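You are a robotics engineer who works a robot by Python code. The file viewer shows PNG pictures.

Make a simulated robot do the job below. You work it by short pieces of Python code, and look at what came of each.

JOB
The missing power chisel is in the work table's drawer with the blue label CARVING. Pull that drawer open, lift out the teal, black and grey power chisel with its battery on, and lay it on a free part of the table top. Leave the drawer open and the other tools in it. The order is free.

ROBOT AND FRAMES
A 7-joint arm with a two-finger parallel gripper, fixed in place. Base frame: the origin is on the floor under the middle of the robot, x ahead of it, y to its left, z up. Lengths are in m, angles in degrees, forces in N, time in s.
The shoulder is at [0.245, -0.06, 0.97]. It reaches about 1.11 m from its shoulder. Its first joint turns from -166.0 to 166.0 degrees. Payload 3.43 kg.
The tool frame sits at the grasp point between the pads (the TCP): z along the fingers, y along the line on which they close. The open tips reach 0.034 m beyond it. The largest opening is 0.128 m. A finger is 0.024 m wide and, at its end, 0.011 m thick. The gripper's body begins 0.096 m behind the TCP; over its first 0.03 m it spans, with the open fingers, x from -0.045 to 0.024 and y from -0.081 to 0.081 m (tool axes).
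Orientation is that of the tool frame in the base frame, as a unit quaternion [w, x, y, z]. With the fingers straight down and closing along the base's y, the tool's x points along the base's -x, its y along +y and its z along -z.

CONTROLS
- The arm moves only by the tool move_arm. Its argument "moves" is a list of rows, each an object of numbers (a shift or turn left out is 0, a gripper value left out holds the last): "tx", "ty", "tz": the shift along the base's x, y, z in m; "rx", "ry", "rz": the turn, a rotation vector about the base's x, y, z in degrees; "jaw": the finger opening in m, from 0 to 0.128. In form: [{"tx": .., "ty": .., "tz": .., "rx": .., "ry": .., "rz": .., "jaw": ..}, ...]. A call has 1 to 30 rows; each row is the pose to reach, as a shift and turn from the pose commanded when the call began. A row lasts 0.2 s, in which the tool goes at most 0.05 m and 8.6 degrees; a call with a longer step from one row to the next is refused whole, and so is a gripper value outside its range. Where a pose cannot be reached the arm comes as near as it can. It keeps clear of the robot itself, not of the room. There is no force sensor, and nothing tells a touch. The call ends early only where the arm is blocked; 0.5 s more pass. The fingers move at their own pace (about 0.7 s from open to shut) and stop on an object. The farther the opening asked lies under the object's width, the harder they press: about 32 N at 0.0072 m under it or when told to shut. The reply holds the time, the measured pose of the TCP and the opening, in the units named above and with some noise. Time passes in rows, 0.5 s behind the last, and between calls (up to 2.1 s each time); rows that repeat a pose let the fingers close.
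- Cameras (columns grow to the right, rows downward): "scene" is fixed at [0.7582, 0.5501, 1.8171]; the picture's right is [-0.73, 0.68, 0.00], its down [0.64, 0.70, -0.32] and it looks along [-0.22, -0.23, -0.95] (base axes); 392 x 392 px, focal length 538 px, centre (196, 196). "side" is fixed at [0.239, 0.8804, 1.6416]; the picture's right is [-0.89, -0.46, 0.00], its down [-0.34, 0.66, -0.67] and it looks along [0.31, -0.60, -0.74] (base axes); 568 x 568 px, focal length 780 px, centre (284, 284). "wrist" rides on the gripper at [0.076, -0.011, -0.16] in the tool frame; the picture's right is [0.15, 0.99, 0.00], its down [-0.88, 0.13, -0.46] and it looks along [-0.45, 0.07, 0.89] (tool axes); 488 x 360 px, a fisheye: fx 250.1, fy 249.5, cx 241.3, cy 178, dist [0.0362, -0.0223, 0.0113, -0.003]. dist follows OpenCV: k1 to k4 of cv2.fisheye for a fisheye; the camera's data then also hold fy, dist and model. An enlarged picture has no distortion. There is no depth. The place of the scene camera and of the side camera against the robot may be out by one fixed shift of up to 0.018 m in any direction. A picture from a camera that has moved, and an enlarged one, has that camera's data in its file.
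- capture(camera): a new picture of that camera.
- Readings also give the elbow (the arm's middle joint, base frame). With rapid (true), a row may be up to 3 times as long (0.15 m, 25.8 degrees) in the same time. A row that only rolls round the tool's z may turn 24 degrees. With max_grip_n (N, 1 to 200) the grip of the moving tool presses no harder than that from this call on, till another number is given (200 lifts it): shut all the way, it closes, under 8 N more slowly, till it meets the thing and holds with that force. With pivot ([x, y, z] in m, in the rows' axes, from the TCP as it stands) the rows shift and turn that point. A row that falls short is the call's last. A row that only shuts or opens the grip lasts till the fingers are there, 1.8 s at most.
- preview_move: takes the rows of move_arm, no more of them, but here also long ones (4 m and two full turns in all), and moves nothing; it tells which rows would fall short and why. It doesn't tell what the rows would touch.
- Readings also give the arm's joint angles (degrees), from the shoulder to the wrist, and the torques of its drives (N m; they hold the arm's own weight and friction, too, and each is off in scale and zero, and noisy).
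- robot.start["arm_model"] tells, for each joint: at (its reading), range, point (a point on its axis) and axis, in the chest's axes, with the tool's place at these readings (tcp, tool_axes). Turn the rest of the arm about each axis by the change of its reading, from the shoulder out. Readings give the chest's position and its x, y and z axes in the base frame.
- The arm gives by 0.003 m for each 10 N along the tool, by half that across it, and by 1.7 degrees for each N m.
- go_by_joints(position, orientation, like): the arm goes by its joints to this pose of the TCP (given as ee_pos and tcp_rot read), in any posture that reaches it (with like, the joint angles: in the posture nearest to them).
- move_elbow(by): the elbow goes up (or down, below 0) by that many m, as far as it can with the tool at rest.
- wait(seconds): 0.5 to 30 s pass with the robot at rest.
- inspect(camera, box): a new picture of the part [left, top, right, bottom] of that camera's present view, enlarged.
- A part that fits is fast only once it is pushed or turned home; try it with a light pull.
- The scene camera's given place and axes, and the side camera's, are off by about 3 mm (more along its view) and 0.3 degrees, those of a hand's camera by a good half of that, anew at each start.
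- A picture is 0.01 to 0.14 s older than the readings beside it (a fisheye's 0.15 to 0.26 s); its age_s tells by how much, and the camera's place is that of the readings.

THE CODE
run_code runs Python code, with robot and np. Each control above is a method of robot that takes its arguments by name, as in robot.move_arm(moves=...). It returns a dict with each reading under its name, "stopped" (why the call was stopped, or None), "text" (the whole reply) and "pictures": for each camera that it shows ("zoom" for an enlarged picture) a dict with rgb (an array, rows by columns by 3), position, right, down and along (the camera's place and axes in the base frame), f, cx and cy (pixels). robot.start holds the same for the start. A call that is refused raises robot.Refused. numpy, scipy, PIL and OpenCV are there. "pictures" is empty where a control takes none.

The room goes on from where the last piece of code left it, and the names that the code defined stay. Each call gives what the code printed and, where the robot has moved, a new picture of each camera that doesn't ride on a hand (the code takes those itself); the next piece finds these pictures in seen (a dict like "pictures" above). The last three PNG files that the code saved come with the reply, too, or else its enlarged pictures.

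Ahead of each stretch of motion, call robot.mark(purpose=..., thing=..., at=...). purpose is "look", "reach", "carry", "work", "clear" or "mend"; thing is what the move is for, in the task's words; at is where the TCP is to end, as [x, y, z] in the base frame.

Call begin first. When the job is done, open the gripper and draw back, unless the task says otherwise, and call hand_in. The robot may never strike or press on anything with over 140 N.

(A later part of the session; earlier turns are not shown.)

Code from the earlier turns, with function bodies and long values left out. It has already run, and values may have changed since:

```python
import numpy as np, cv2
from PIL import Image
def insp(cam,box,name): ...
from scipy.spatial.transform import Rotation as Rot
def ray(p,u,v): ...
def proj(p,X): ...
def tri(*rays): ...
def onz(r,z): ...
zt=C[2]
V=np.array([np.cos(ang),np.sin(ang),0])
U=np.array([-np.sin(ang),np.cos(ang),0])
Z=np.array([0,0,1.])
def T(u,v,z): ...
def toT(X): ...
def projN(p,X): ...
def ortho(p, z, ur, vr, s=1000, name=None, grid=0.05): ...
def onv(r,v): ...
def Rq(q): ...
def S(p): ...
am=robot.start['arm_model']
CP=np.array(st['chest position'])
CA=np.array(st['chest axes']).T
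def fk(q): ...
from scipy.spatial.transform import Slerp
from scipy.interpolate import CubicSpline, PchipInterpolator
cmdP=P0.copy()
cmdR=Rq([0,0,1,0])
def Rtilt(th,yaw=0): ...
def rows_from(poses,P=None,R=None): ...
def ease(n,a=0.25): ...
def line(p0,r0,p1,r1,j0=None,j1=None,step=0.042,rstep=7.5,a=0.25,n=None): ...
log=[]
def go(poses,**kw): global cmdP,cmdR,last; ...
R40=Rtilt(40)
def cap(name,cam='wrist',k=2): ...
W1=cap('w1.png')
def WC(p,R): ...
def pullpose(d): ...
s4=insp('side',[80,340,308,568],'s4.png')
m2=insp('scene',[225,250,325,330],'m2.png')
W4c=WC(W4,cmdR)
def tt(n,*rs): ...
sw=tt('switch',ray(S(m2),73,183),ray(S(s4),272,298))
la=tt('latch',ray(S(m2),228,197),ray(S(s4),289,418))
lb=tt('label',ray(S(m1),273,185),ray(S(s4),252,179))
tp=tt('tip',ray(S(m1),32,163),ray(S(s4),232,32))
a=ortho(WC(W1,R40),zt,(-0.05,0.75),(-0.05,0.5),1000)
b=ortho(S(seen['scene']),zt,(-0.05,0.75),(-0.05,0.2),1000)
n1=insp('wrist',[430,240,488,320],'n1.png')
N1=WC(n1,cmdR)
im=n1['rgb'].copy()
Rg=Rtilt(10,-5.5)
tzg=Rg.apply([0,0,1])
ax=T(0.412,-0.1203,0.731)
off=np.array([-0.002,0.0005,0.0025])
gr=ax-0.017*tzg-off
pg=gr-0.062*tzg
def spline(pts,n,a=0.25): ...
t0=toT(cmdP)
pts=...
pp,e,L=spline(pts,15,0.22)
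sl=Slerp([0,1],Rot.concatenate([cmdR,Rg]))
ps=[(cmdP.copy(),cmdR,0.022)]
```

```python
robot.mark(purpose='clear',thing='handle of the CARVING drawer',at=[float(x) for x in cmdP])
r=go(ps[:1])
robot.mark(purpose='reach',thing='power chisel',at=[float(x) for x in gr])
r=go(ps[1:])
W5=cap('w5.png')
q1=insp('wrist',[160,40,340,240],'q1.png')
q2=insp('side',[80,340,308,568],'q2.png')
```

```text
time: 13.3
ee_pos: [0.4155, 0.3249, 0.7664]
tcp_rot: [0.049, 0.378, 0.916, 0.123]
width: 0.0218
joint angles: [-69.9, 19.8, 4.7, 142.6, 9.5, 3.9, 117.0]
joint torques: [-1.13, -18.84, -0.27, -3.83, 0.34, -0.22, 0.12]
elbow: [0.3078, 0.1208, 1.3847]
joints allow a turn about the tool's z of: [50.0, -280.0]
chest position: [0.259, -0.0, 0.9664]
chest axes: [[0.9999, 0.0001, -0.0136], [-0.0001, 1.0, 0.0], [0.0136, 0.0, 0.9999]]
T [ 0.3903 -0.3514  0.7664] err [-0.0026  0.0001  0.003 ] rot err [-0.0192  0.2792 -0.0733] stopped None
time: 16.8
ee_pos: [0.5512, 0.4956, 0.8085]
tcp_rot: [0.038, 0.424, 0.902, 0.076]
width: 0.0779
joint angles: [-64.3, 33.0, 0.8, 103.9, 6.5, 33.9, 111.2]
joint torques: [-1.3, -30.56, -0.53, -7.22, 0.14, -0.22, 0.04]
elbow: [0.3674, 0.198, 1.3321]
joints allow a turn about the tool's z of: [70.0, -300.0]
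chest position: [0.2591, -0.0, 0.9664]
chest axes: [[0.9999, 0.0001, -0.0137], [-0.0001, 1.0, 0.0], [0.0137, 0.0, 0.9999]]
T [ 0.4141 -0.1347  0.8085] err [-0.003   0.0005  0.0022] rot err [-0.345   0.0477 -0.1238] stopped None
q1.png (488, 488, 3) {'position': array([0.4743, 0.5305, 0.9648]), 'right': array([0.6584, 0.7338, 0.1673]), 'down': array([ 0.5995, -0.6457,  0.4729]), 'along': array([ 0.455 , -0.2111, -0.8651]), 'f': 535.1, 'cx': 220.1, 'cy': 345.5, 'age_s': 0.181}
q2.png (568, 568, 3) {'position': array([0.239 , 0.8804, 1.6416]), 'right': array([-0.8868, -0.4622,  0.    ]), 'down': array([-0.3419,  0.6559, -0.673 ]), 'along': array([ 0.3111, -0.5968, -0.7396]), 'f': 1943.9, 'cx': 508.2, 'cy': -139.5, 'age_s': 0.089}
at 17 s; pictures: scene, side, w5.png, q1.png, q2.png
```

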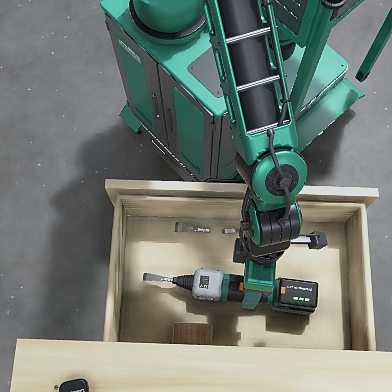

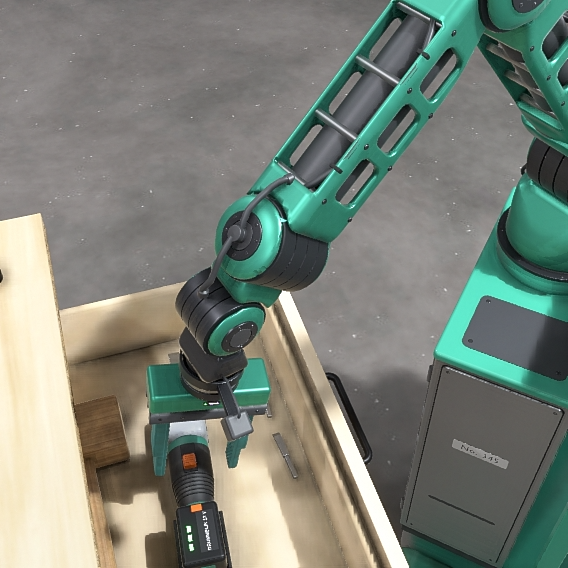

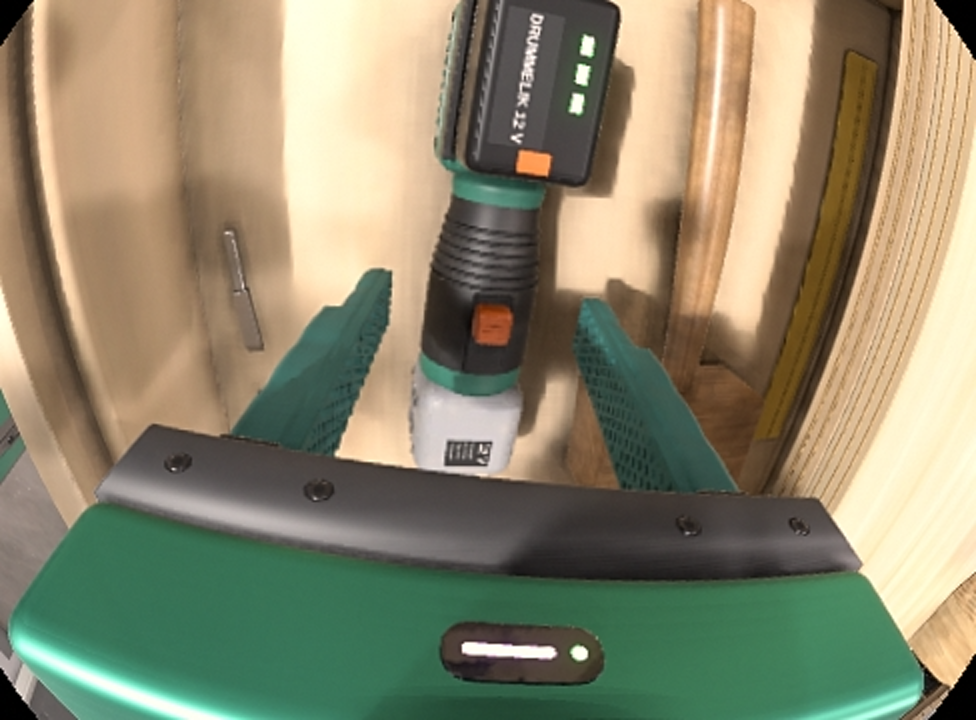

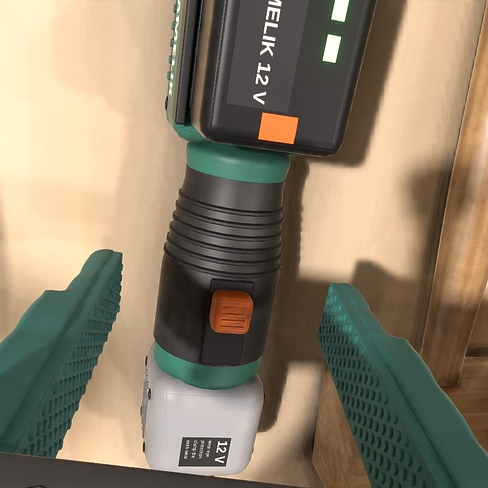

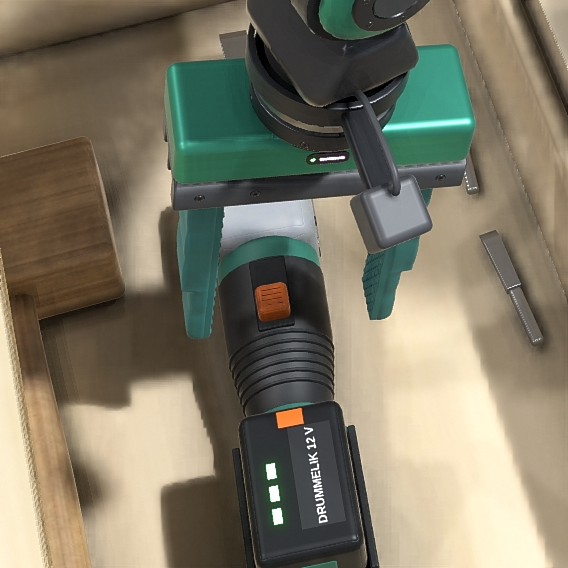

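```python
Q1=WC(q1,cmdR);W5c=WC(W5,cmdR)
tt('switch',ray(Q1,234,313),ray(W4c,858/2,335/2))
tt('switch',ray(Q1,234,313),ray(S(s4),272,298),ray(S(m2),73,183))
tt('latch',ray(Q1,278,128),ray(W4c,926/2,231/2))
tt('latch',ray(Q1,278,128),ray(S(s4),289,418),ray(S(m2),228,197))
tt('label',ray(Q1,205,452),ray(W4c,793/2,440/2))
tt('blade end',ray(W5c,229/2,231/2),ray(S(s4),537,344))
tt('blade tip',ray(W5c,256/2,349/2),ray(S(s4),487,233))
for z in (0.727,0.731,0.735):
    l=onz(ray(Q1,161,272),z);r_=onz(ray(Q1,278,284),z);print(z,toT(l),toT(r_),toT((l+r_)/2))
Pm=np.array(last['ee_pos']);Rm=Rq(last['tcp_rot'])
for sy in (-1,1):
    for sx in (-1,1):
        X=Pm+Rm.apply([sx*0.012,sy*0.0405,0.034]); print(sy,sx,proj(S(q2),X),proj(Q1,X))
```

```text
switch [ 0.4018 -0.1223  0.7684] [0.0002, 0.0002]
switch [ 0.4017 -0.1211  0.7634] [0.0023, 0.0019, 0.0005]
latch [ 0.4743 -0.1153  0.784 ] [0.0003, 0.0003]
latch [ 0.476  -0.1139  0.7776] [0.0021, 0.0012, 0.0012]
label [ 0.3233 -0.1306  0.7616] [0.0004, 0.0004]
blade end [ 0.4318 -0.256   0.6937] [0.0029, 0.0029]
blade tip [ 0.3654 -0.2471  0.7069] [0.0022, 0.0022]
0.727 [ 0.4043 -0.1493  0.727 ] [ 0.3972 -0.0919  0.727 ] [ 0.4007 -0.1206  0.727 ]
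0.731 [ 0.4058 -0.1496  0.731 ] [ 0.3988 -0.0932  0.731 ] [ 0.4023 -0.1214  0.731 ]
0.735 [ 0.4073 -0.1499  0.735 ] [ 0.4005 -0.0944  0.735 ] [ 0.4039 -0.1221  0.735 ]
-1 -1 [365.4227 269.58  ] [116.049  307.1849]
-1 1 [373.1437 310.8843] [119.725  248.4872]
1 -1 [205.8588 285.008 ] [317.1246 333.9369]
1 1 [211.1245 327.4941] [331.2663 278.1727]
at 17 s; pictures: none, as the robot has not moved
```

```python
ax=T(0.412,-0.121,0.7325); off=np.array([-0.003,0.0005,0.0022])
gr=ax-0.017*tzg-off
robot.mark(purpose='reach',thing='power chisel',at=[float(x) for x in gr])
ps=line(cmdP,cmdR,gr,Rg,0.078,0.076,n=4)+[(gr,Rg,0.076),(gr,Rg,0.0)]
r=go(ps)
W6=cap('w6.png')
q3=insp('side',[80,340,308,568],'q3.png')
q4=insp('scene',[125,200,335,392],'q4.png')
```

```text
time: 18.9
ee_pos: [0.56, 0.5016, 0.7487]
tcp_rot: [0.038, 0.424, 0.901, 0.078]
width: 0.0488
joint angles: [-64.2, 38.9, 0.0, 103.5, 5.5, 28.1, 111.6]
joint torques: [-1.56, -32.13, -0.43, -7.05, 0.02, -0.11, 0.04]
elbow: [0.3851, 0.2272, 1.2986]
joints allow a turn about the tool's z of: [70.0, -300.0]
chest position: [0.2591, -0.0, 0.9663]
chest axes: [[0.9999, 0.0001, -0.0137], [-0.0001, 1.0, 0.0], [0.0137, 0.0, 0.9999]]
T [ 0.4121 -0.1242  0.7487] err [-0.003   0.0001  0.0017] rot err [-0.1294 -0.0534 -0.1639] stopped None
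q3.png (568, 568, 3) {'position': array([0.239 , 0.8804, 1.6416]), 'right': array([-0.8868, -0.4622,  0.    ]), 'down': array([-0.3419,  0.6559, -0.673 ]), 'along': array([ 0.3111, -0.5968, -0.7396]), 'f': 1943.9, 'cx': 508.2, 'cy': -139.5, 'age_s': 0.048}
q4.png (392, 392, 3) {'position': array([0.7582, 0.5501, 1.8171]), 'right': array([-0.7337,  0.6794,  0.    ]), 'down': array([ 0.6443,  0.6958, -0.3173]), 'along': array([-0.2156, -0.2328, -0.9483]), 'f': 1005.2, 'cx': 132.5, 'cy': 26.1, 'age_s': 0.101}
at 19 s; pictures: scene, side, w6.png, q3.png, q4.png
```

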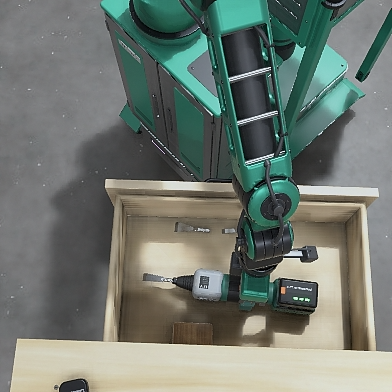

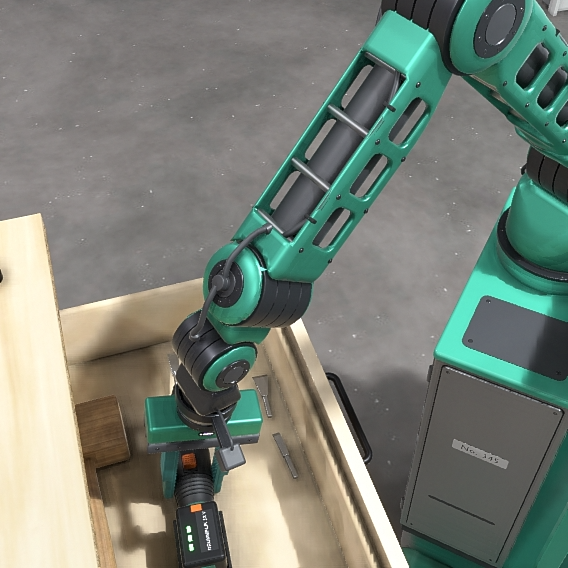

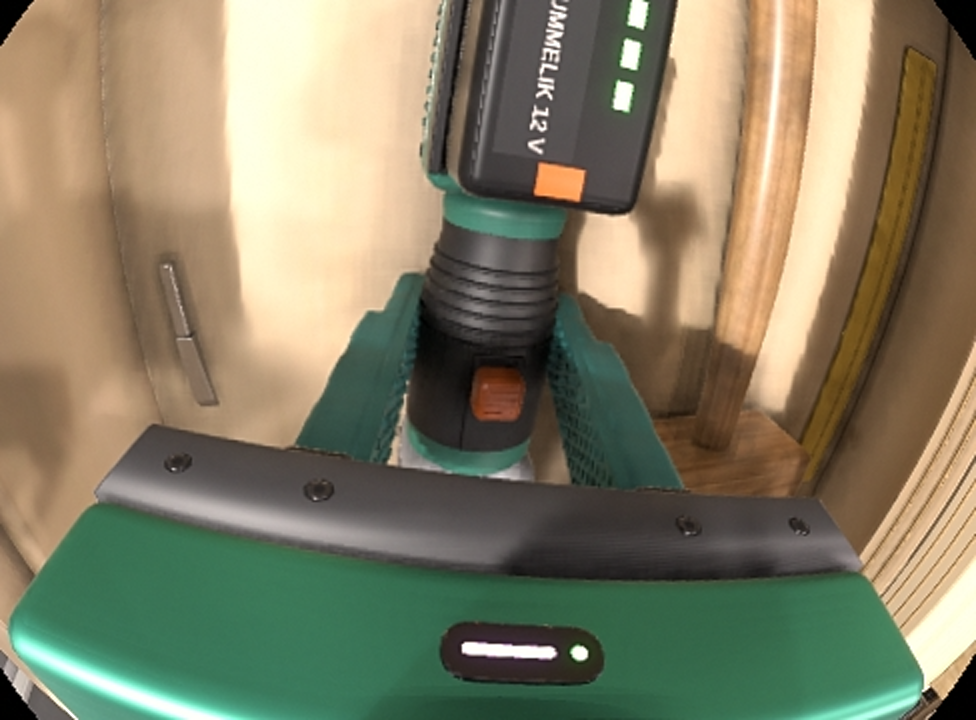

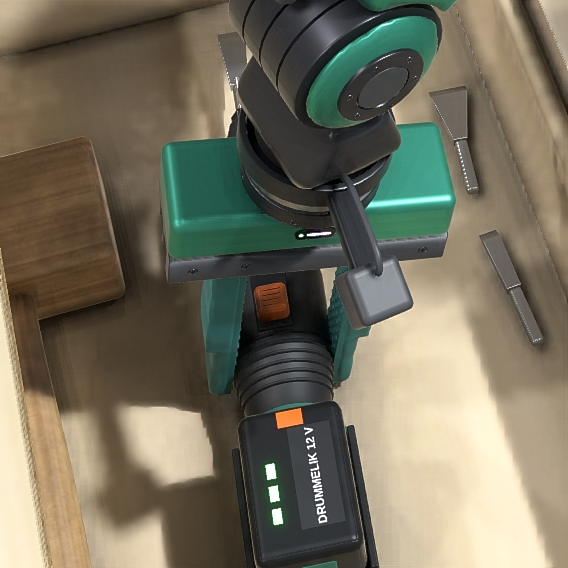

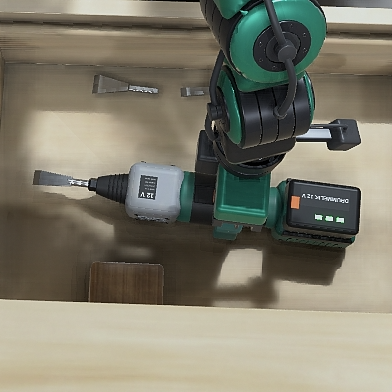

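```python
gread=np.array(last['ee_pos'])
robot.mark(purpose='carry',thing='power chisel',at=[float(x) for x in T(0.375,0.10,0.922)])
r=go(line(cmdP,cmdR,cmdP+0.035*Z,Rg,0,0,n=4,a=0.4))
W7=cap('w7.png')
q5=insp('side',[80,340,308,568],'q5.png')
q6=insp('scene',[125,200,335,392],'q6.png')
def blob(p,box,cond):
    im=p['rgb'].astype(int); x0,y0,x1,y1=box; s=im[y0:y1,x0:x1]; m=cond(s[...,0],s[...,1],s[...,2]); ys,xs=np.nonzero(m); return np.array([xs.mean()+x0,ys.mean()+y0,len(xs)])
org=lambda r,g,b:(r>150)&(r-g>70)&(r-b>110)
for W in (W6,W7): print(blob(W,(250,60,310,130),org))
```

```text
time: 20.1
ee_pos: [0.5613, 0.5006, 0.7843]
tcp_rot: [0.037, 0.424, 0.902, 0.075]
width: 0.0488
joint angles: [-64.0, 35.8, 0.3, 102.8, 5.9, 32.1, 111.0]
joint torques: [-1.07, -37.44, -0.15, -9.74, 0.13, -0.69, 0.07]
elbow: [0.3769, 0.2085, 1.3165]
joints allow a turn about the tool's z of: [70.0, -300.0]
chest position: [0.2592, 0.0002, 0.9663]
chest axes: [[0.9999, 0.0001, -0.0139], [-0.0001, 1.0, -0.0002], [0.0139, 0.0002, 0.9999]]
T [ 0.4104 -0.124   0.7843] err [-0.0017 -0.0009  0.0023] rot err [-0.3999  0.1996 -0.1191] stopped None
q5.png (568, 568, 3) {'position': array([0.239 , 0.8804, 1.6416]), 'right': array([-0.8868, -0.4622,  0.    ]), 'down': array([-0.3419,  0.6559, -0.673 ]), 'along': array([ 0.3111, -0.5968, -0.7396]), 'f': 1943.9, 'cx': 508.2, 'cy': -139.5, 'age_s': 0.061}
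q6.png (392, 392, 3) {'position': array([0.7582, 0.5501, 1.8171]), 'right': array([-0.7337,  0.6794,  0.    ]), 'down': array([ 0.6443,  0.6958, -0.3173]), 'along': array([-0.2156, -0.2328, -0.9483]), 'f': 1005.2, 'cx': 132.5, 'cy': 26.1, 'age_s': 0.046}
[279.2853  90.7542 354.    ]
[278.1705  70.6818 264.    ]
at 20 s; pictures: scene, side, w7.png, q5.png, q6.png
```

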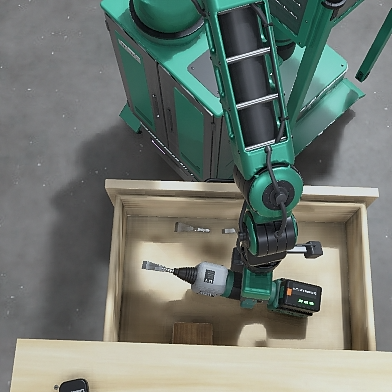

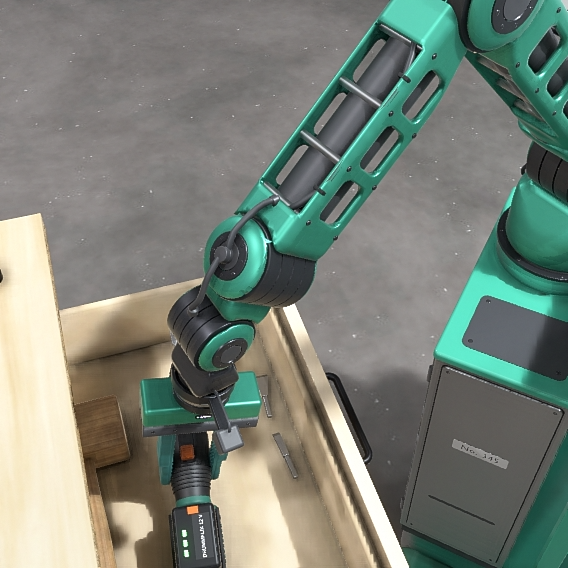

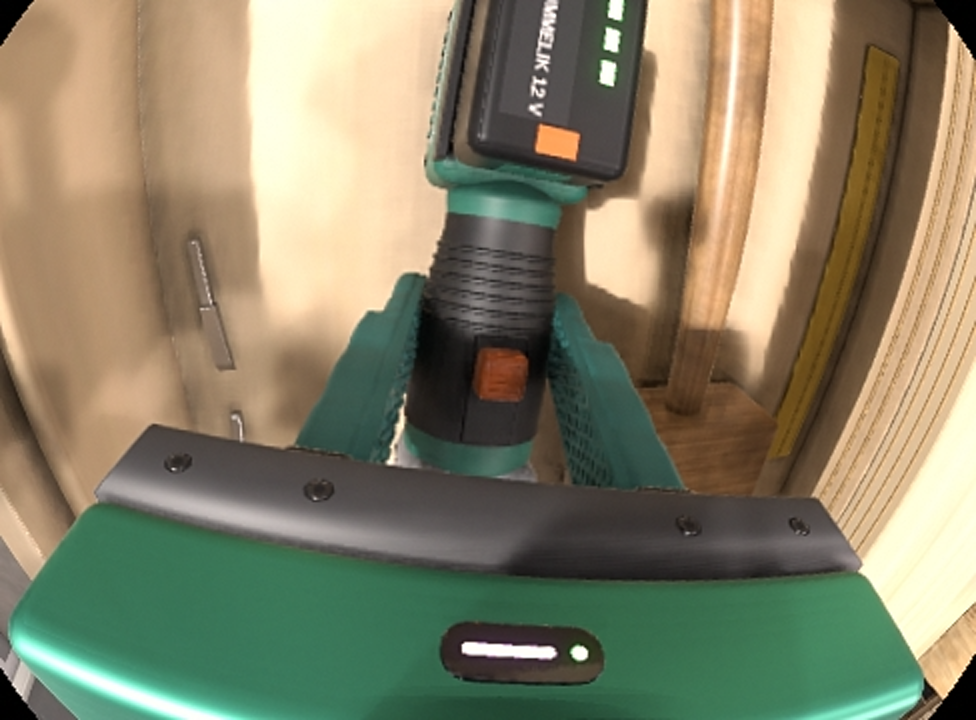

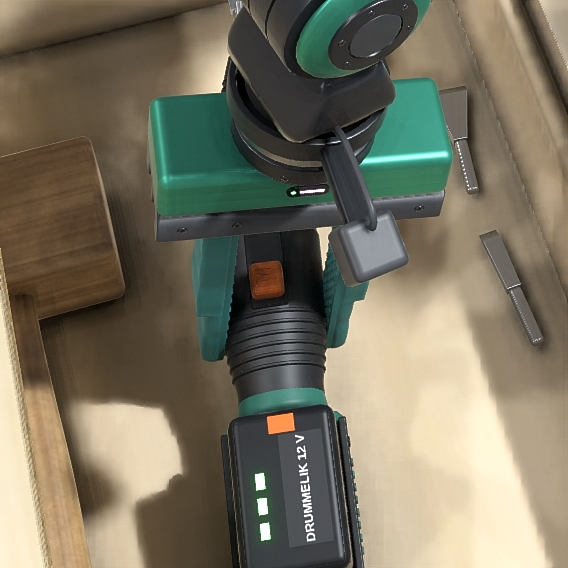

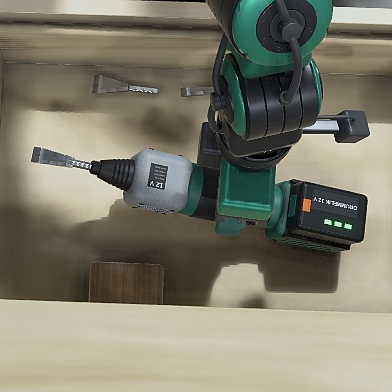

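```python
m4=insp('scene',[135,240,235,320],'m4.png')
m5=insp('scene',[235,250,335,330],'m5.png')
m6=insp('wrist',[170,0,340,240],'m6.png')
print(robot.capture(camera='side').keys())
```

```text
m4.png (392, 392, 3) {'position': array([0.7582, 0.5501, 1.8171]), 'right': array([-0.7337,  0.6794,  0.    ]), 'down': array([ 0.6443,  0.6958, -0.3173]), 'along': array([-0.2156, -0.2328, -0.9483]), 'f': 2110.9, 'cx': 239.1, 'cy': -133.3, 'age_s': 0.046}
m5.png (392, 392, 3) {'position': array([0.7582, 0.5501, 1.8171]), 'right': array([-0.7337,  0.6794,  0.    ]), 'down': array([ 0.6443,  0.6958, -0.3173]), 'along': array([-0.2156, -0.2328, -0.9483]), 'f': 2110.9, 'cx': -152.9, 'cy': -172.5, 'age_s': 0.046}
m6.png (488, 488, 3) {'position': array([0.4825, 0.5349, 0.9402]), 'right': array([0.6562, 0.7362, 0.1657]), 'down': array([ 0.6025, -0.6434,  0.4725]), 'along': array([ 0.4544, -0.2102, -0.8656]), 'f': 417.0, 'cx': 212.5, 'cy': 376.9, 'age_s': 0.186}
dict_keys(['stopped', 'text', 'taken', 'pictures'])
at 20 s; pictures: m4.png, m5.png, m6.png
```

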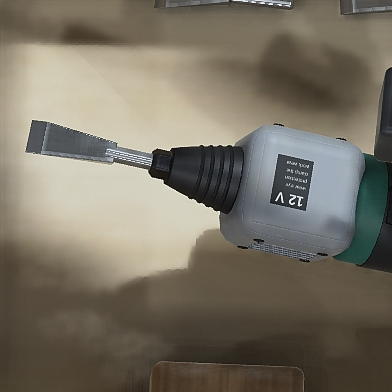

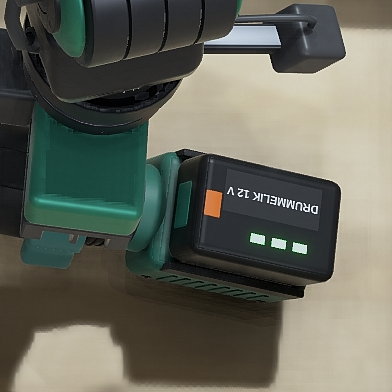

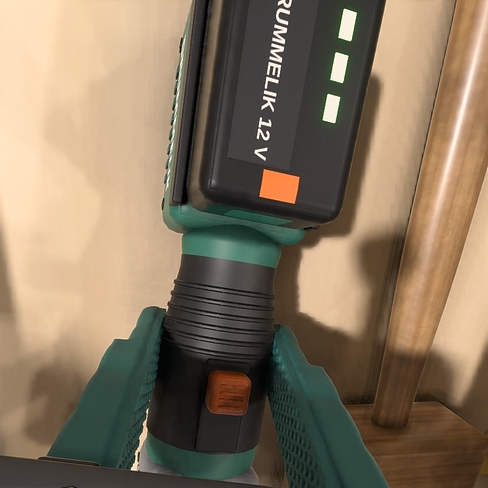

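```python
la2=tt('latch',ray(S(m5),212,204),ray(S(q5),281,423))
l3=tt('led3',ray(S(m5),300,248),ray(S(q5),265,532))
l1=tt('led1',ray(S(m5),257,239),ray(S(q5),260,481))
from scipy.optimize import least_squares
led3_0=T(0.5228,-0.0973,0.7767);led1_0=T(0.5008,-0.0998,0.7778);col0=T(0.2611,-0.1341,0.7302)
obs=[(la,S(m5),(212,204)),(la,S(q5),(281,423)),(led3_0,S(m5),(300,248)),(led3_0,S(q5),(265,532)),(led1_0,S(m5),(257,239)),(led1_0,S(q5),(260,481)),(sw,S(q5),(267,277)),(lb,S(m4),(291,183)),(tp,S(m4),(29,136)),(col0,S(m4),(152,161))]
c0=T(0.412,-0.1205,0.728)
def res(x):
    R=Rot.from_rotvec(x[:3]); return np.concatenate([proj(P,R.apply(X-c0)+c0+x[3:])-np.array(q) for X,P,q in obs])
s_=least_squares(res,np.zeros(6)); x=s_.x; print(np.round(s_.fun,1))
R=Rot.from_rotvec(x[:3]); print('rot deg (u,v,z)',np.degrees([x[:3]@U,x[:3]@V,x[2]]))
dT=np.array(last['ee_pos'])-gread; print('tool moved',dT@U,dT@V,dT[2])
for u in (0.2,0.39,0.40,0.41,0.42,0.55):
    X=T(u,-0.1205+(u-0.412)*0.096,0.728 if u<0.5 else 0.698); d=R.apply(X-c0)+c0+x[3:]-X; print(u,np.round([d@U,d@V,d[2]],4))
for r in log: print(r['time'],r['joint torques'])
```

```text
latch [ 0.486  -0.1091  0.7921] [0.0002, 0.0002]
led3 [ 0.5301 -0.0906  0.7812] [0.0005, 0.0005]
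led1 [ 0.5083 -0.0936  0.7868] [0.0003, 0.0003]
[ 0.2  0.4  0.1 -0.7 -1.7  1.3  0.5 -1.6  0.1  0.2  1.1 -0.6  0.7  0.5
  2.1  1.1  0.4 -0.4  0.5  0.7]
rot deg (u,v,z) [  3.1641 -13.0243  -2.7202]
tool moved -0.0016272557127662171 0.00020503376616945012 0.035599999999999965
0.2 [ 0.0066 -0.0092  0.0805]
0.39 [ 0.0005 -0.0015  0.0365]
0.4 [ 0.0002 -0.0011  0.0342]
0.41 [-0.0001 -0.0007  0.0319]
0.42 [-0.0004 -0.0003  0.0296]
0.55 [-0.0113  0.0032  0.0004]
5.2 [-0.82, -29.18, -0.99, -6.44, 0.35, -0.86, 0.05]
7.0 [-1.65, -32.36, -1.11, -6.69, 0.37, -0.8, 0.17]
10.3 [-0.21, -19.36, -1.36, -1.17, 0.77, 1.35, 0.16]
11.9 [0.41, -15.47, -2.7, 0.28, 1.6, 1.5, 0.28]
13.3 [-1.13, -18.84, -0.27, -3.83, 0.34, -0.22, 0.12]
16.8 [-1.3, -30.56, -0.53, -7.22, 0.14, -0.22, 0.04]
18.9 [-1.56, -32.13, -0.43, -7.05, 0.02, -0.11, 0.04]
20.1 [-1.07, -37.44, -0.15, -9.74, 0.13, -0.69, 0.07]
at 20 s; pictures: none, as the robot has not moved
```

```python
def axes(q):
    R=np.eye(3);t=np.zeros(3);out=[]
    for i in range(7):
        a=np.array(am['axis'][i]);a=a/np.linalg.norm(a);pt=np.array(am['point'][i])
        out.append((CP+CA@(R@pt+t),CA@R@a))
        Ri=Rot.from_rotvec(a*np.radians(q[i]-am['at'][i])).as_matrix()
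        t=R@(pt-Ri@pt)+t; R=R@Ri
    return out
q=last['joint angles']; Pf,Rf,_=fk(q); print(Pf,last['ee_pos'])
Pc=Pf+Rf@np.array([-0.011,0,0.017])
A=[]
for pt,a in axes(q):
    A.append([-a@np.cross(Pc-pt,-Z), -a@(-V), -a@np.cross(Pc-pt,U)])
A=np.array(A);print(A)
d=np.array(log[-1]['joint torques'])-(0.6*np.array(log[-3]['joint torques'])+0.4*np.array(log[-2]['joint torques']));print(d)
w=1/np.array([0.5,0.8,0.4,0.4,0.1,0.1,0.05])
print(np.linalg.lstsq(A*w[:,None],d*w,rcond=None)[0], np.linalg.lstsq(A[:,:2]*w[:,None],d*w,rcond=None)[0])
```

```text
[0.5501 0.5017 0.7931] [0.5613, 0.5006, 0.7843]
[[-0.      0.      0.615 ]
 [-0.6364 -0.3219  0.0623]
 [-0.0227  0.5538 -0.606 ]
 [-0.3361 -0.326   0.1747]
 [ 0.0307 -0.7099  0.3008]
 [-0.04   -0.2601  0.072 ]
 [-0.002   0.1773 -0.001 ]]
[ 0.334 -6.252  0.34  -2.588  0.038 -0.514  0.03 ]
[8.6843 0.3541 0.008 ] [8.6851 0.3513]
at 20 s; pictures: none, as the robot has not moved
```

```python
gr2=ax-0.017*tzg-off+0.032*Rg.apply([1,0,0])
robot.mark(purpose='mend',thing='power chisel',at=[float(x) for x in gr2])
g1_=gr+0.0005*Z
ps=line(cmdP,cmdR,g1_,Rg,0,0,n=5,a=0.4)+[(g1_,Rg,0.0),(g1_,Rg,0.068)]
r=go(ps)
W8=cap('w8.png')
q7=insp('wrist',[170,0,340,240],'q7.png')
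q8=insp('scene',[125,200,335,392],'q8.png')
```

```text
time: 22.0
ee_pos: [0.5616, 0.5018, 0.7498]
tcp_rot: [0.038, 0.425, 0.901, 0.078]
width: 0.0685
joint angles: [-64.4, 38.9, -0.6, 103.4, 4.9, 28.3, 111.7]
joint torques: [-1.58, -31.35, -0.73, -6.79, 0.16, -0.17, 0.07]
elbow: [0.3839, 0.226, 1.2979]
joints allow a turn about the tool's z of: [70.0, -300.0]
chest position: [0.2591, -0.0, 0.9664]
chest axes: [[0.9999, 0.0, -0.0137], [0.0, 1.0, -0.0001], [0.0137, 0.0001, 0.9999]]
T [ 0.4111 -0.123   0.7498] err [-0.0014  0.0003  0.0023] rot err [-0.1251 -0.0444 -0.2672] stopped None
q7.png (488, 488, 3) {'position': array([0.4829, 0.5375, 0.9062]), 'right': array([0.6588, 0.7329, 0.1697]), 'down': array([ 0.5992, -0.6476,  0.4707]), 'along': array([ 0.4549, -0.2084, -0.8657]), 'f': 417.0, 'cx': 212.5, 'cy': 376.9, 'age_s': 0.162}
q8.png (392, 392, 3) {'position': array([0.7582, 0.5501, 1.8171]), 'right': array([-0.7337,  0.6794,  0.    ]), 'down': array([ 0.6443,  0.6958, -0.3173]), 'along': array([-0.2156, -0.2328, -0.9483]), 'f': 1005.2, 'cx': 132.5, 'cy': 26.1, 'age_s': 0.056}
at 22 s; pictures: scene, side, w8.png, q7.png, q8.png
```

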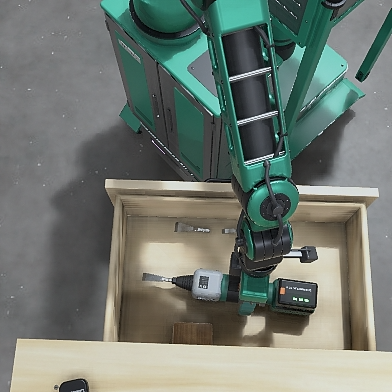

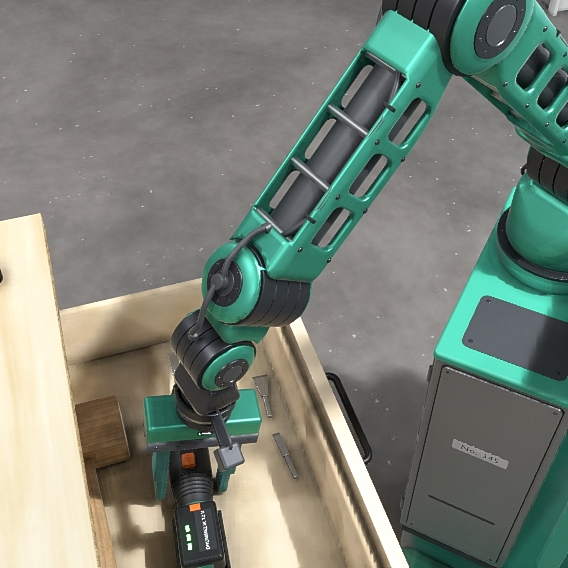

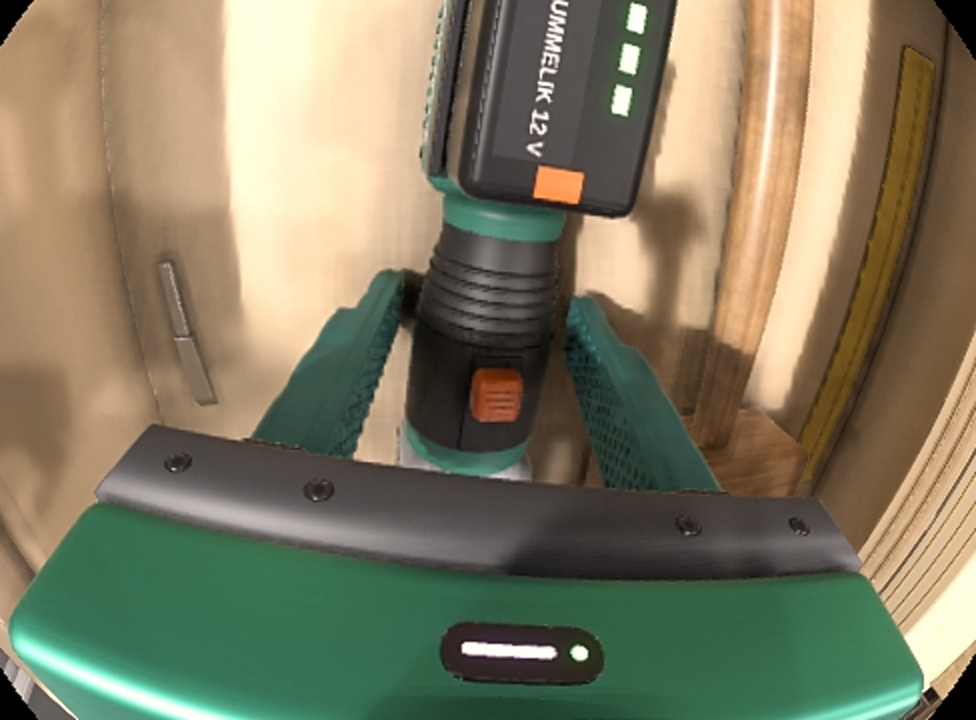

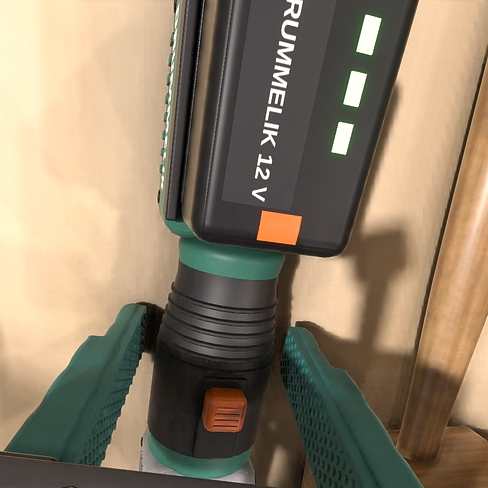

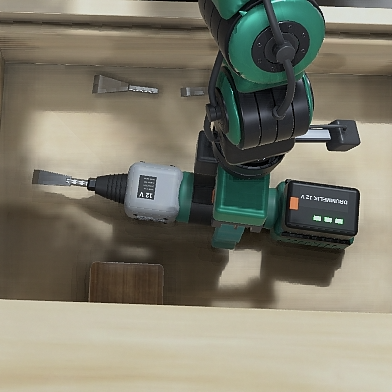

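```python
Q7=WC(q7,cmdR);Pm=np.array(last['ee_pos']);Rm=Rq(last['tcp_rot'])
def tool(X): return Rm.inv().apply(X-Pm)
for n,q,zs in [('housing front',(180,237),(0.735,0.745,0.755)),('battery front',(270,250),(0.765,0.775,0.782)),('latch',(280,227),(0.783,)),('neck L',(178,257),(0.733,)),('neck R',(281,270),(0.733,)),('rib L',(170,290),(0.733,)),('rib R',(277,302),(0.733,)),('rib L',(157,338),(0.733,)),('rib R',(273,352),(0.733,))]:
    print(n,[tool(onz(ray(Q7,*q),z)) for z in zs])
```

```text
housing front [array([ 0.0503, -0.0216,  0.0111]), array([ 0.0518, -0.021 ,  0.0011]), array([ 0.0534, -0.0205, -0.009 ])]
battery front [array([ 0.0544,  0.0108, -0.0137]), array([ 0.056 ,  0.0091, -0.0241]), array([ 0.0572,  0.008 , -0.0314])]
latch [array([ 0.0641,  0.0094, -0.0322])]
neck L [array([ 0.042 , -0.0216,  0.0132])]
neck R [array([0.0415, 0.0227, 0.0209])]
rib L [array([ 0.028 , -0.0234,  0.0129])]
rib R [array([0.0273, 0.0241, 0.0212])]
rib L [array([ 0.0058, -0.0269,  0.0123])]
rib R [array([0.0028, 0.0276, 0.0219])]
at 22 s; pictures: none, as the robot has not moved
```

```python
gr2=gr+0.032*Rg.apply([1,0,0])
robot.mark(purpose='mend',thing='power chisel',at=[float(x) for x in gr2])
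ps=line(cmdP,cmdR,gr2,Rg,0.068,0.068,n=3,a=0.34)+[(gr2,Rg,0.068),(gr2,Rg,0.0)]
r=go(ps)
gread=np.array(r['ee_pos'])
W9=cap('w9.png')
if 0.038<r['width']<0.05 and not r['stopped']:
    robot.mark(purpose='carry',thing='power chisel',at=[float(x) for x in T(0.405,0.10,0.922)])
    r=go(line(cmdP,cmdR,cmdP+0.04*Z,Rg,0,0,n=4,a=0.4))
    W10=cap('w10.png')
    q9=insp('side',[80,340,308,568],'q9.png')
    for W in (W9,W10): print(blob(W,(245,90,320,170),org))
```

```text
time: 24.0
ee_pos: [0.5389, 0.5262, 0.7495]
tcp_rot: [0.037, 0.423, 0.902, 0.078]
width: 0.0458
joint angles: [-66.5, 40.1, 0.7, 101.0, 6.5, 29.6, 113.5]
joint torques: [-0.86, -31.34, -0.25, -6.76, -0.12, 0.59, 0.03]
elbow: [0.3747, 0.2374, 1.2925]
joints allow a turn about the tool's z of: [70.0, -310.0]
chest position: [0.259, -0.0, 0.9664]
chest axes: [[0.9999, 0.0, -0.0137], [0.0, 1.0, 0.0], [0.0137, 0.0, 0.9999]]
T [ 0.4444 -0.1216  0.7495] err [-0.0037  0.0001  0.0025] rot err [-0.0942  0.0451 -0.003 ] stopped None
time: 25.2
ee_pos: [0.5397, 0.526, 0.7894]
tcp_rot: [0.035, 0.421, 0.903, 0.077]
width: 0.0458
joint angles: [-66.2, 36.7, 1.2, 100.4, 6.8, 33.7, 112.8]
joint torques: [-1.47, -39.27, -0.62, -11.27, 0.41, -0.55, 0.15]
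elbow: [0.3667, 0.2206, 1.312]
joints allow a turn about the tool's z of: [70.0, -310.0]
chest position: [0.2592, 0.0002, 0.9663]
chest axes: [[0.9999, 0.0, -0.0139], [0.0, 1.0, -0.0002], [0.0139, 0.0002, 0.9999]]
T [ 0.4436 -0.1212  0.7894] err [-0.0029 -0.0001  0.0024] rot err [-0.1181  0.2865  0.266 ] stopped None
q9.png (568, 568, 3) {'position': array([0.239 , 0.8804, 1.6416]), 'right': array([-0.8868, -0.4622,  0.    ]), 'down': array([-0.3419,  0.6559, -0.673 ]), 'along': array([ 0.3111, -0.5968, -0.7396]), 'f': 1943.9, 'cx': 508.2, 'cy': -139.5, 'age_s': 0.076}
[267.7085 151.8271 295.    ]
[267.7721 151.7143 294.    ]
at 25 s; pictures: scene, side, w9.png, w10.png, q9.png
```

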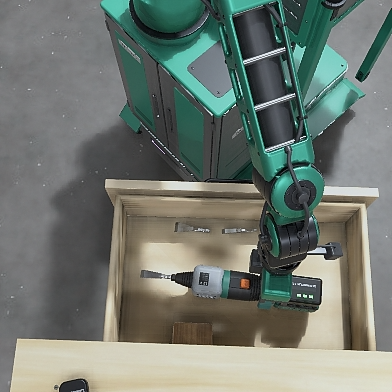

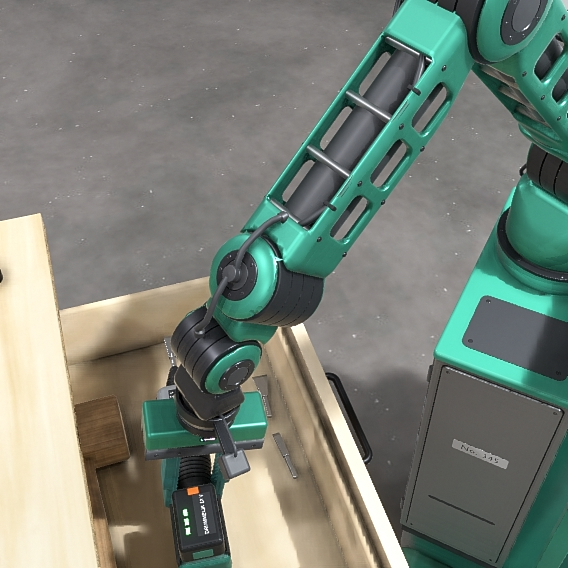

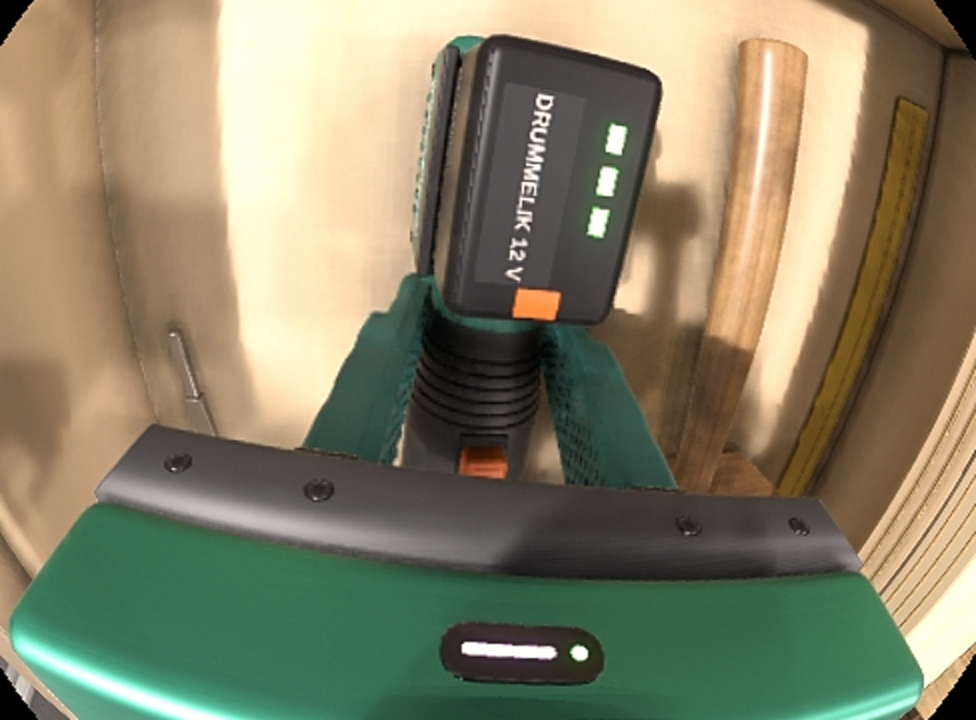

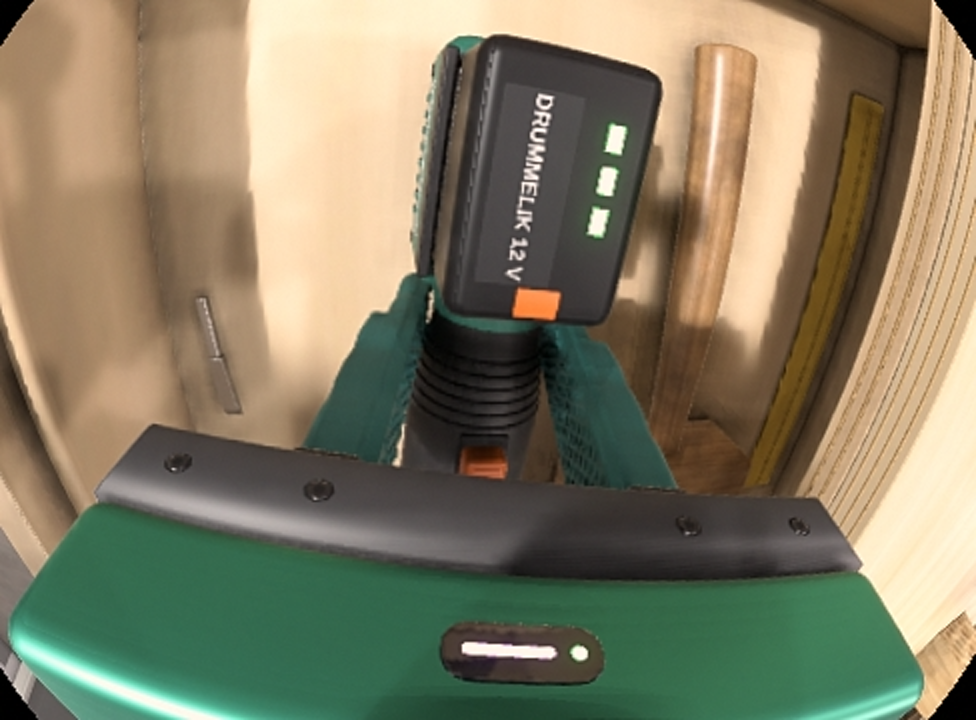

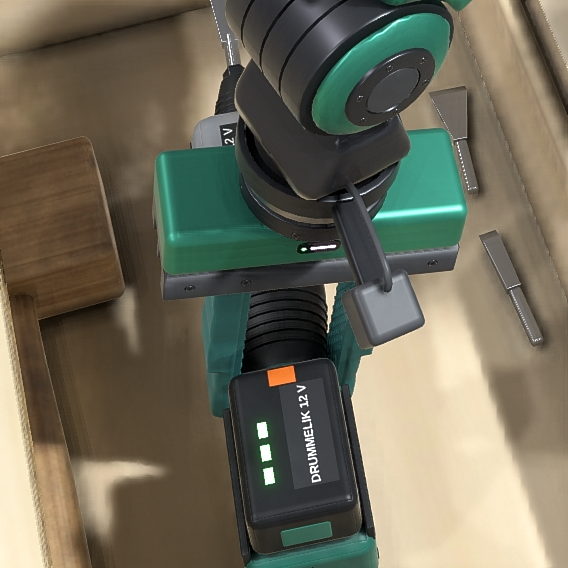

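```python
hov=T(0.408,0.097,0.948)-np.array([-0.002,0,0.0])
t0=toT(cmdP)
pts=[cmdP,T(t0[0]-0.002,t0[1]-0.002,0.86),T(0.434,-0.108,0.935),T(0.422,-0.045,0.972),T(0.412,0.04,0.968),hov]
pp,e,L=spline(pts,16,0.28);print(L)
ps=[(p_,Rg,0.0) for p_ in pp]
for p_ in pp: print(toT(p_),'rear far bottom corner',toT(p_+0.106*Rg.apply([1,0,0])+0.034*V-0.0475*Z))
print(robot.preview_move(moves=rows_from(ps))['text'])
```

```text
0.3748172663625523
[ 0.4416 -0.1192  0.7907] rear far bottom corner [ 0.5471 -0.0751  0.7432]
[ 0.4413 -0.1196  0.8016] rear far bottom corner [ 0.5468 -0.0755  0.7541]
[ 0.4409 -0.1202  0.8197] rear far bottom corner [ 0.5464 -0.076   0.7722]
[ 0.4402 -0.1209  0.8451] rear far bottom corner [ 0.5457 -0.0767  0.7976]
[ 0.439  -0.1211  0.8768] rear far bottom corner [ 0.5445 -0.077   0.8293]
[ 0.437  -0.1181  0.9091] rear far bottom corner [ 0.5425 -0.074   0.8616]
[ 0.4334 -0.1055  0.9385] rear far bottom corner [ 0.5389 -0.0613  0.891 ]
[ 0.4282 -0.081   0.9589] rear far bottom corner [ 0.5337 -0.0368  0.9114]
[ 0.423  -0.0511  0.9706] rear far bottom corner [ 0.5285 -0.007   0.9231]
[ 0.4184 -0.0193  0.9752] rear far bottom corner [0.5239 0.0248 0.9277]
[0.4147 0.0129 0.9735] rear far bottom corner [0.5202 0.0571 0.926 ]
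[0.4116 0.0438 0.967 ] rear far bottom corner [0.5172 0.0879 0.9195]
[0.4094 0.0679 0.9594] rear far bottom corner [0.5149 0.1121 0.9119]
[0.4078 0.0849 0.9532] rear far bottom corner [0.5133 0.129  0.9057]
[0.4069 0.095  0.9493] rear far bottom corner [0.5124 0.1392 0.9018]
[0.4066 0.0984 0.948 ] rear far bottom corner [0.5121 0.1426 0.9005]
every row is in reach
at 25 s; pictures: scene, side
```

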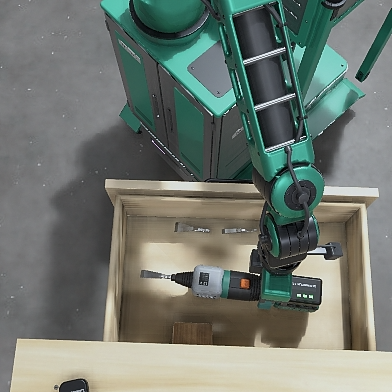

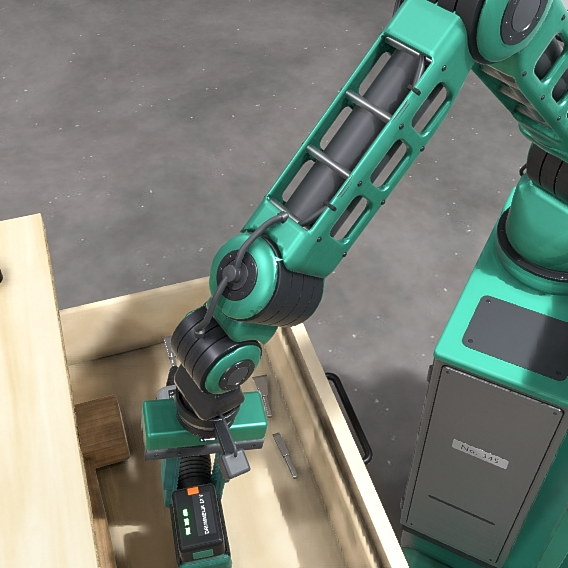

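```python
r=go(ps)
W11=cap('w11.png')
print(blob(W11,(245,90,320,170),org))
t1=insp('scene',[30,290,330,392],'t1.png')
ortho(WC(W11,cmdR),0.877,(0.15,0.7),(-0.05,0.4),1600,'o4.png',grid=0.025)
```

```text
time: 29.5
ee_pos: [0.7186, 0.6576, 0.9506]
tcp_rot: [0.034, 0.422, 0.902, 0.077]
width: 0.0458
joint angles: [-59.8, 56.6, -3.1, 36.4, 4.6, 77.3, 103.8]
joint torques: [-1.68, -52.08, -1.31, -15.12, 0.06, -0.63, 0.06]
elbow: [0.4494, 0.2872, 1.187]
joints allow a turn about the tool's z of: [100.0, -310.0]
chest position: [0.2594, 0.0003, 0.9663]
chest axes: [[0.9999, 0.0, -0.0141], [0.0, 1.0, -0.0003], [0.0141, 0.0003, 0.9999]]
T [0.4092 0.0982 0.9506] err [-0.002   0.0017  0.0026] rot err [-0.0564  0.3949  0.1233] stopped None
[267.6574 151.6194 289.    ]
t1.png (392, 392, 3) {'position': array([0.7582, 0.5501, 1.8171]), 'right': array([-0.7337,  0.6794,  0.    ]), 'down': array([ 0.6443,  0.6958, -0.3173]), 'along': array([-0.2156, -0.2328, -0.9483]), 'f': 703.6, 'cx': 216.9, 'cy': 135.9, 'age_s': 0.079}
at 29 s; pictures: scene, side, w11.png, t1.png, o4.png
```

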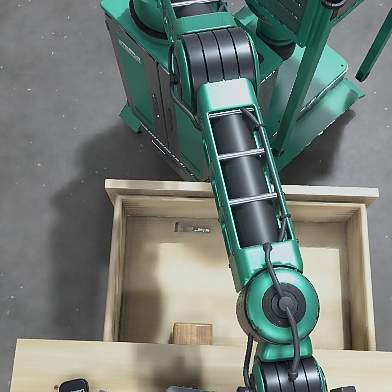

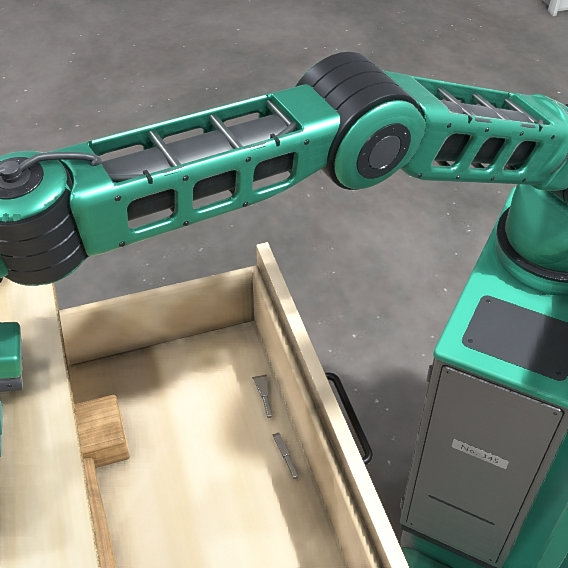

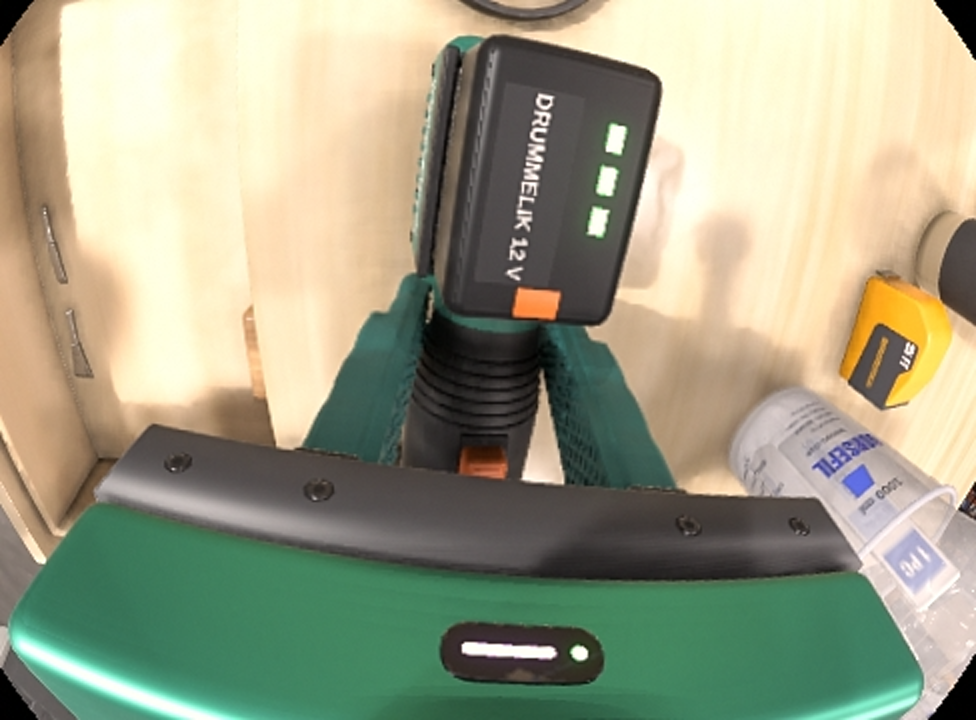

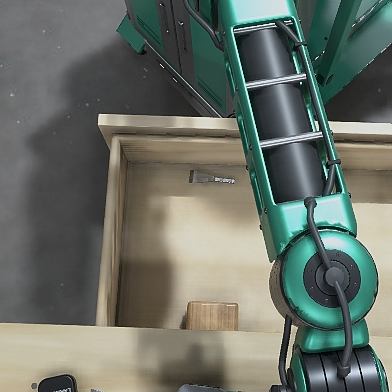

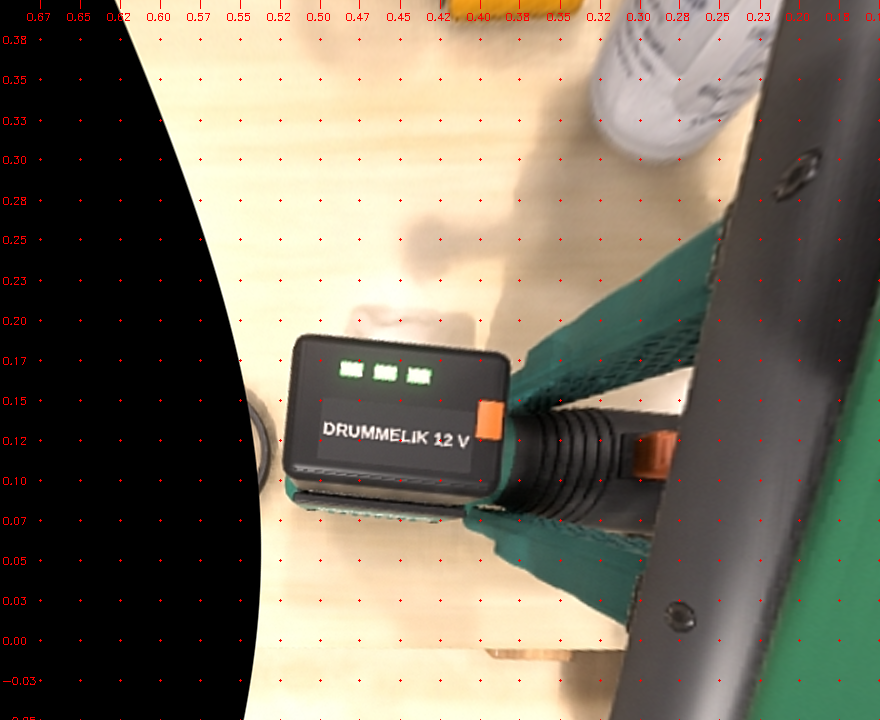

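```python
t2=insp('scene',[50,352,130,392],'t2.png')
t3=insp('wrist',[200,0,330,70],'t3.png')
T3=WC(t3,cmdR)
t4=insp('side',[0,300,110,520],'t4.png')
```

```text
t2.png (392, 392, 3) {'position': array([0.7582, 0.5501, 1.8171]), 'right': array([-0.7337,  0.6794,  0.    ]), 'down': array([ 0.6443,  0.6958, -0.3173]), 'along': array([-0.2156, -0.2328, -0.9483]), 'f': 2638.7, 'cx': 715.4, 'cy': -568.4, 'age_s': 0.079}
t3.png (488, 488, 3) {'position': array([0.6414, 0.6904, 1.1066]), 'right': array([0.6533, 0.7379, 0.1696]), 'down': array([ 0.6055, -0.6437,  0.4681]), 'along': array([ 0.4545, -0.2031, -0.8673]), 'f': 759.7, 'cx': 150.7, 'cy': 757.8, 'age_s': 0.185}
t4.png (568, 568, 3) {'position': array([0.239 , 0.8804, 1.6416]), 'right': array([-0.8868, -0.4622,  0.    ]), 'down': array([-0.3419,  0.6559, -0.673 ]), 'along': array([ 0.3111, -0.5968, -0.7396]), 'f': 2014.6, 'cx': 733.2, 'cy': -41.3, 'age_s': 0.094}
at 29 s; pictures: t2.png, t3.png, t4.png
```

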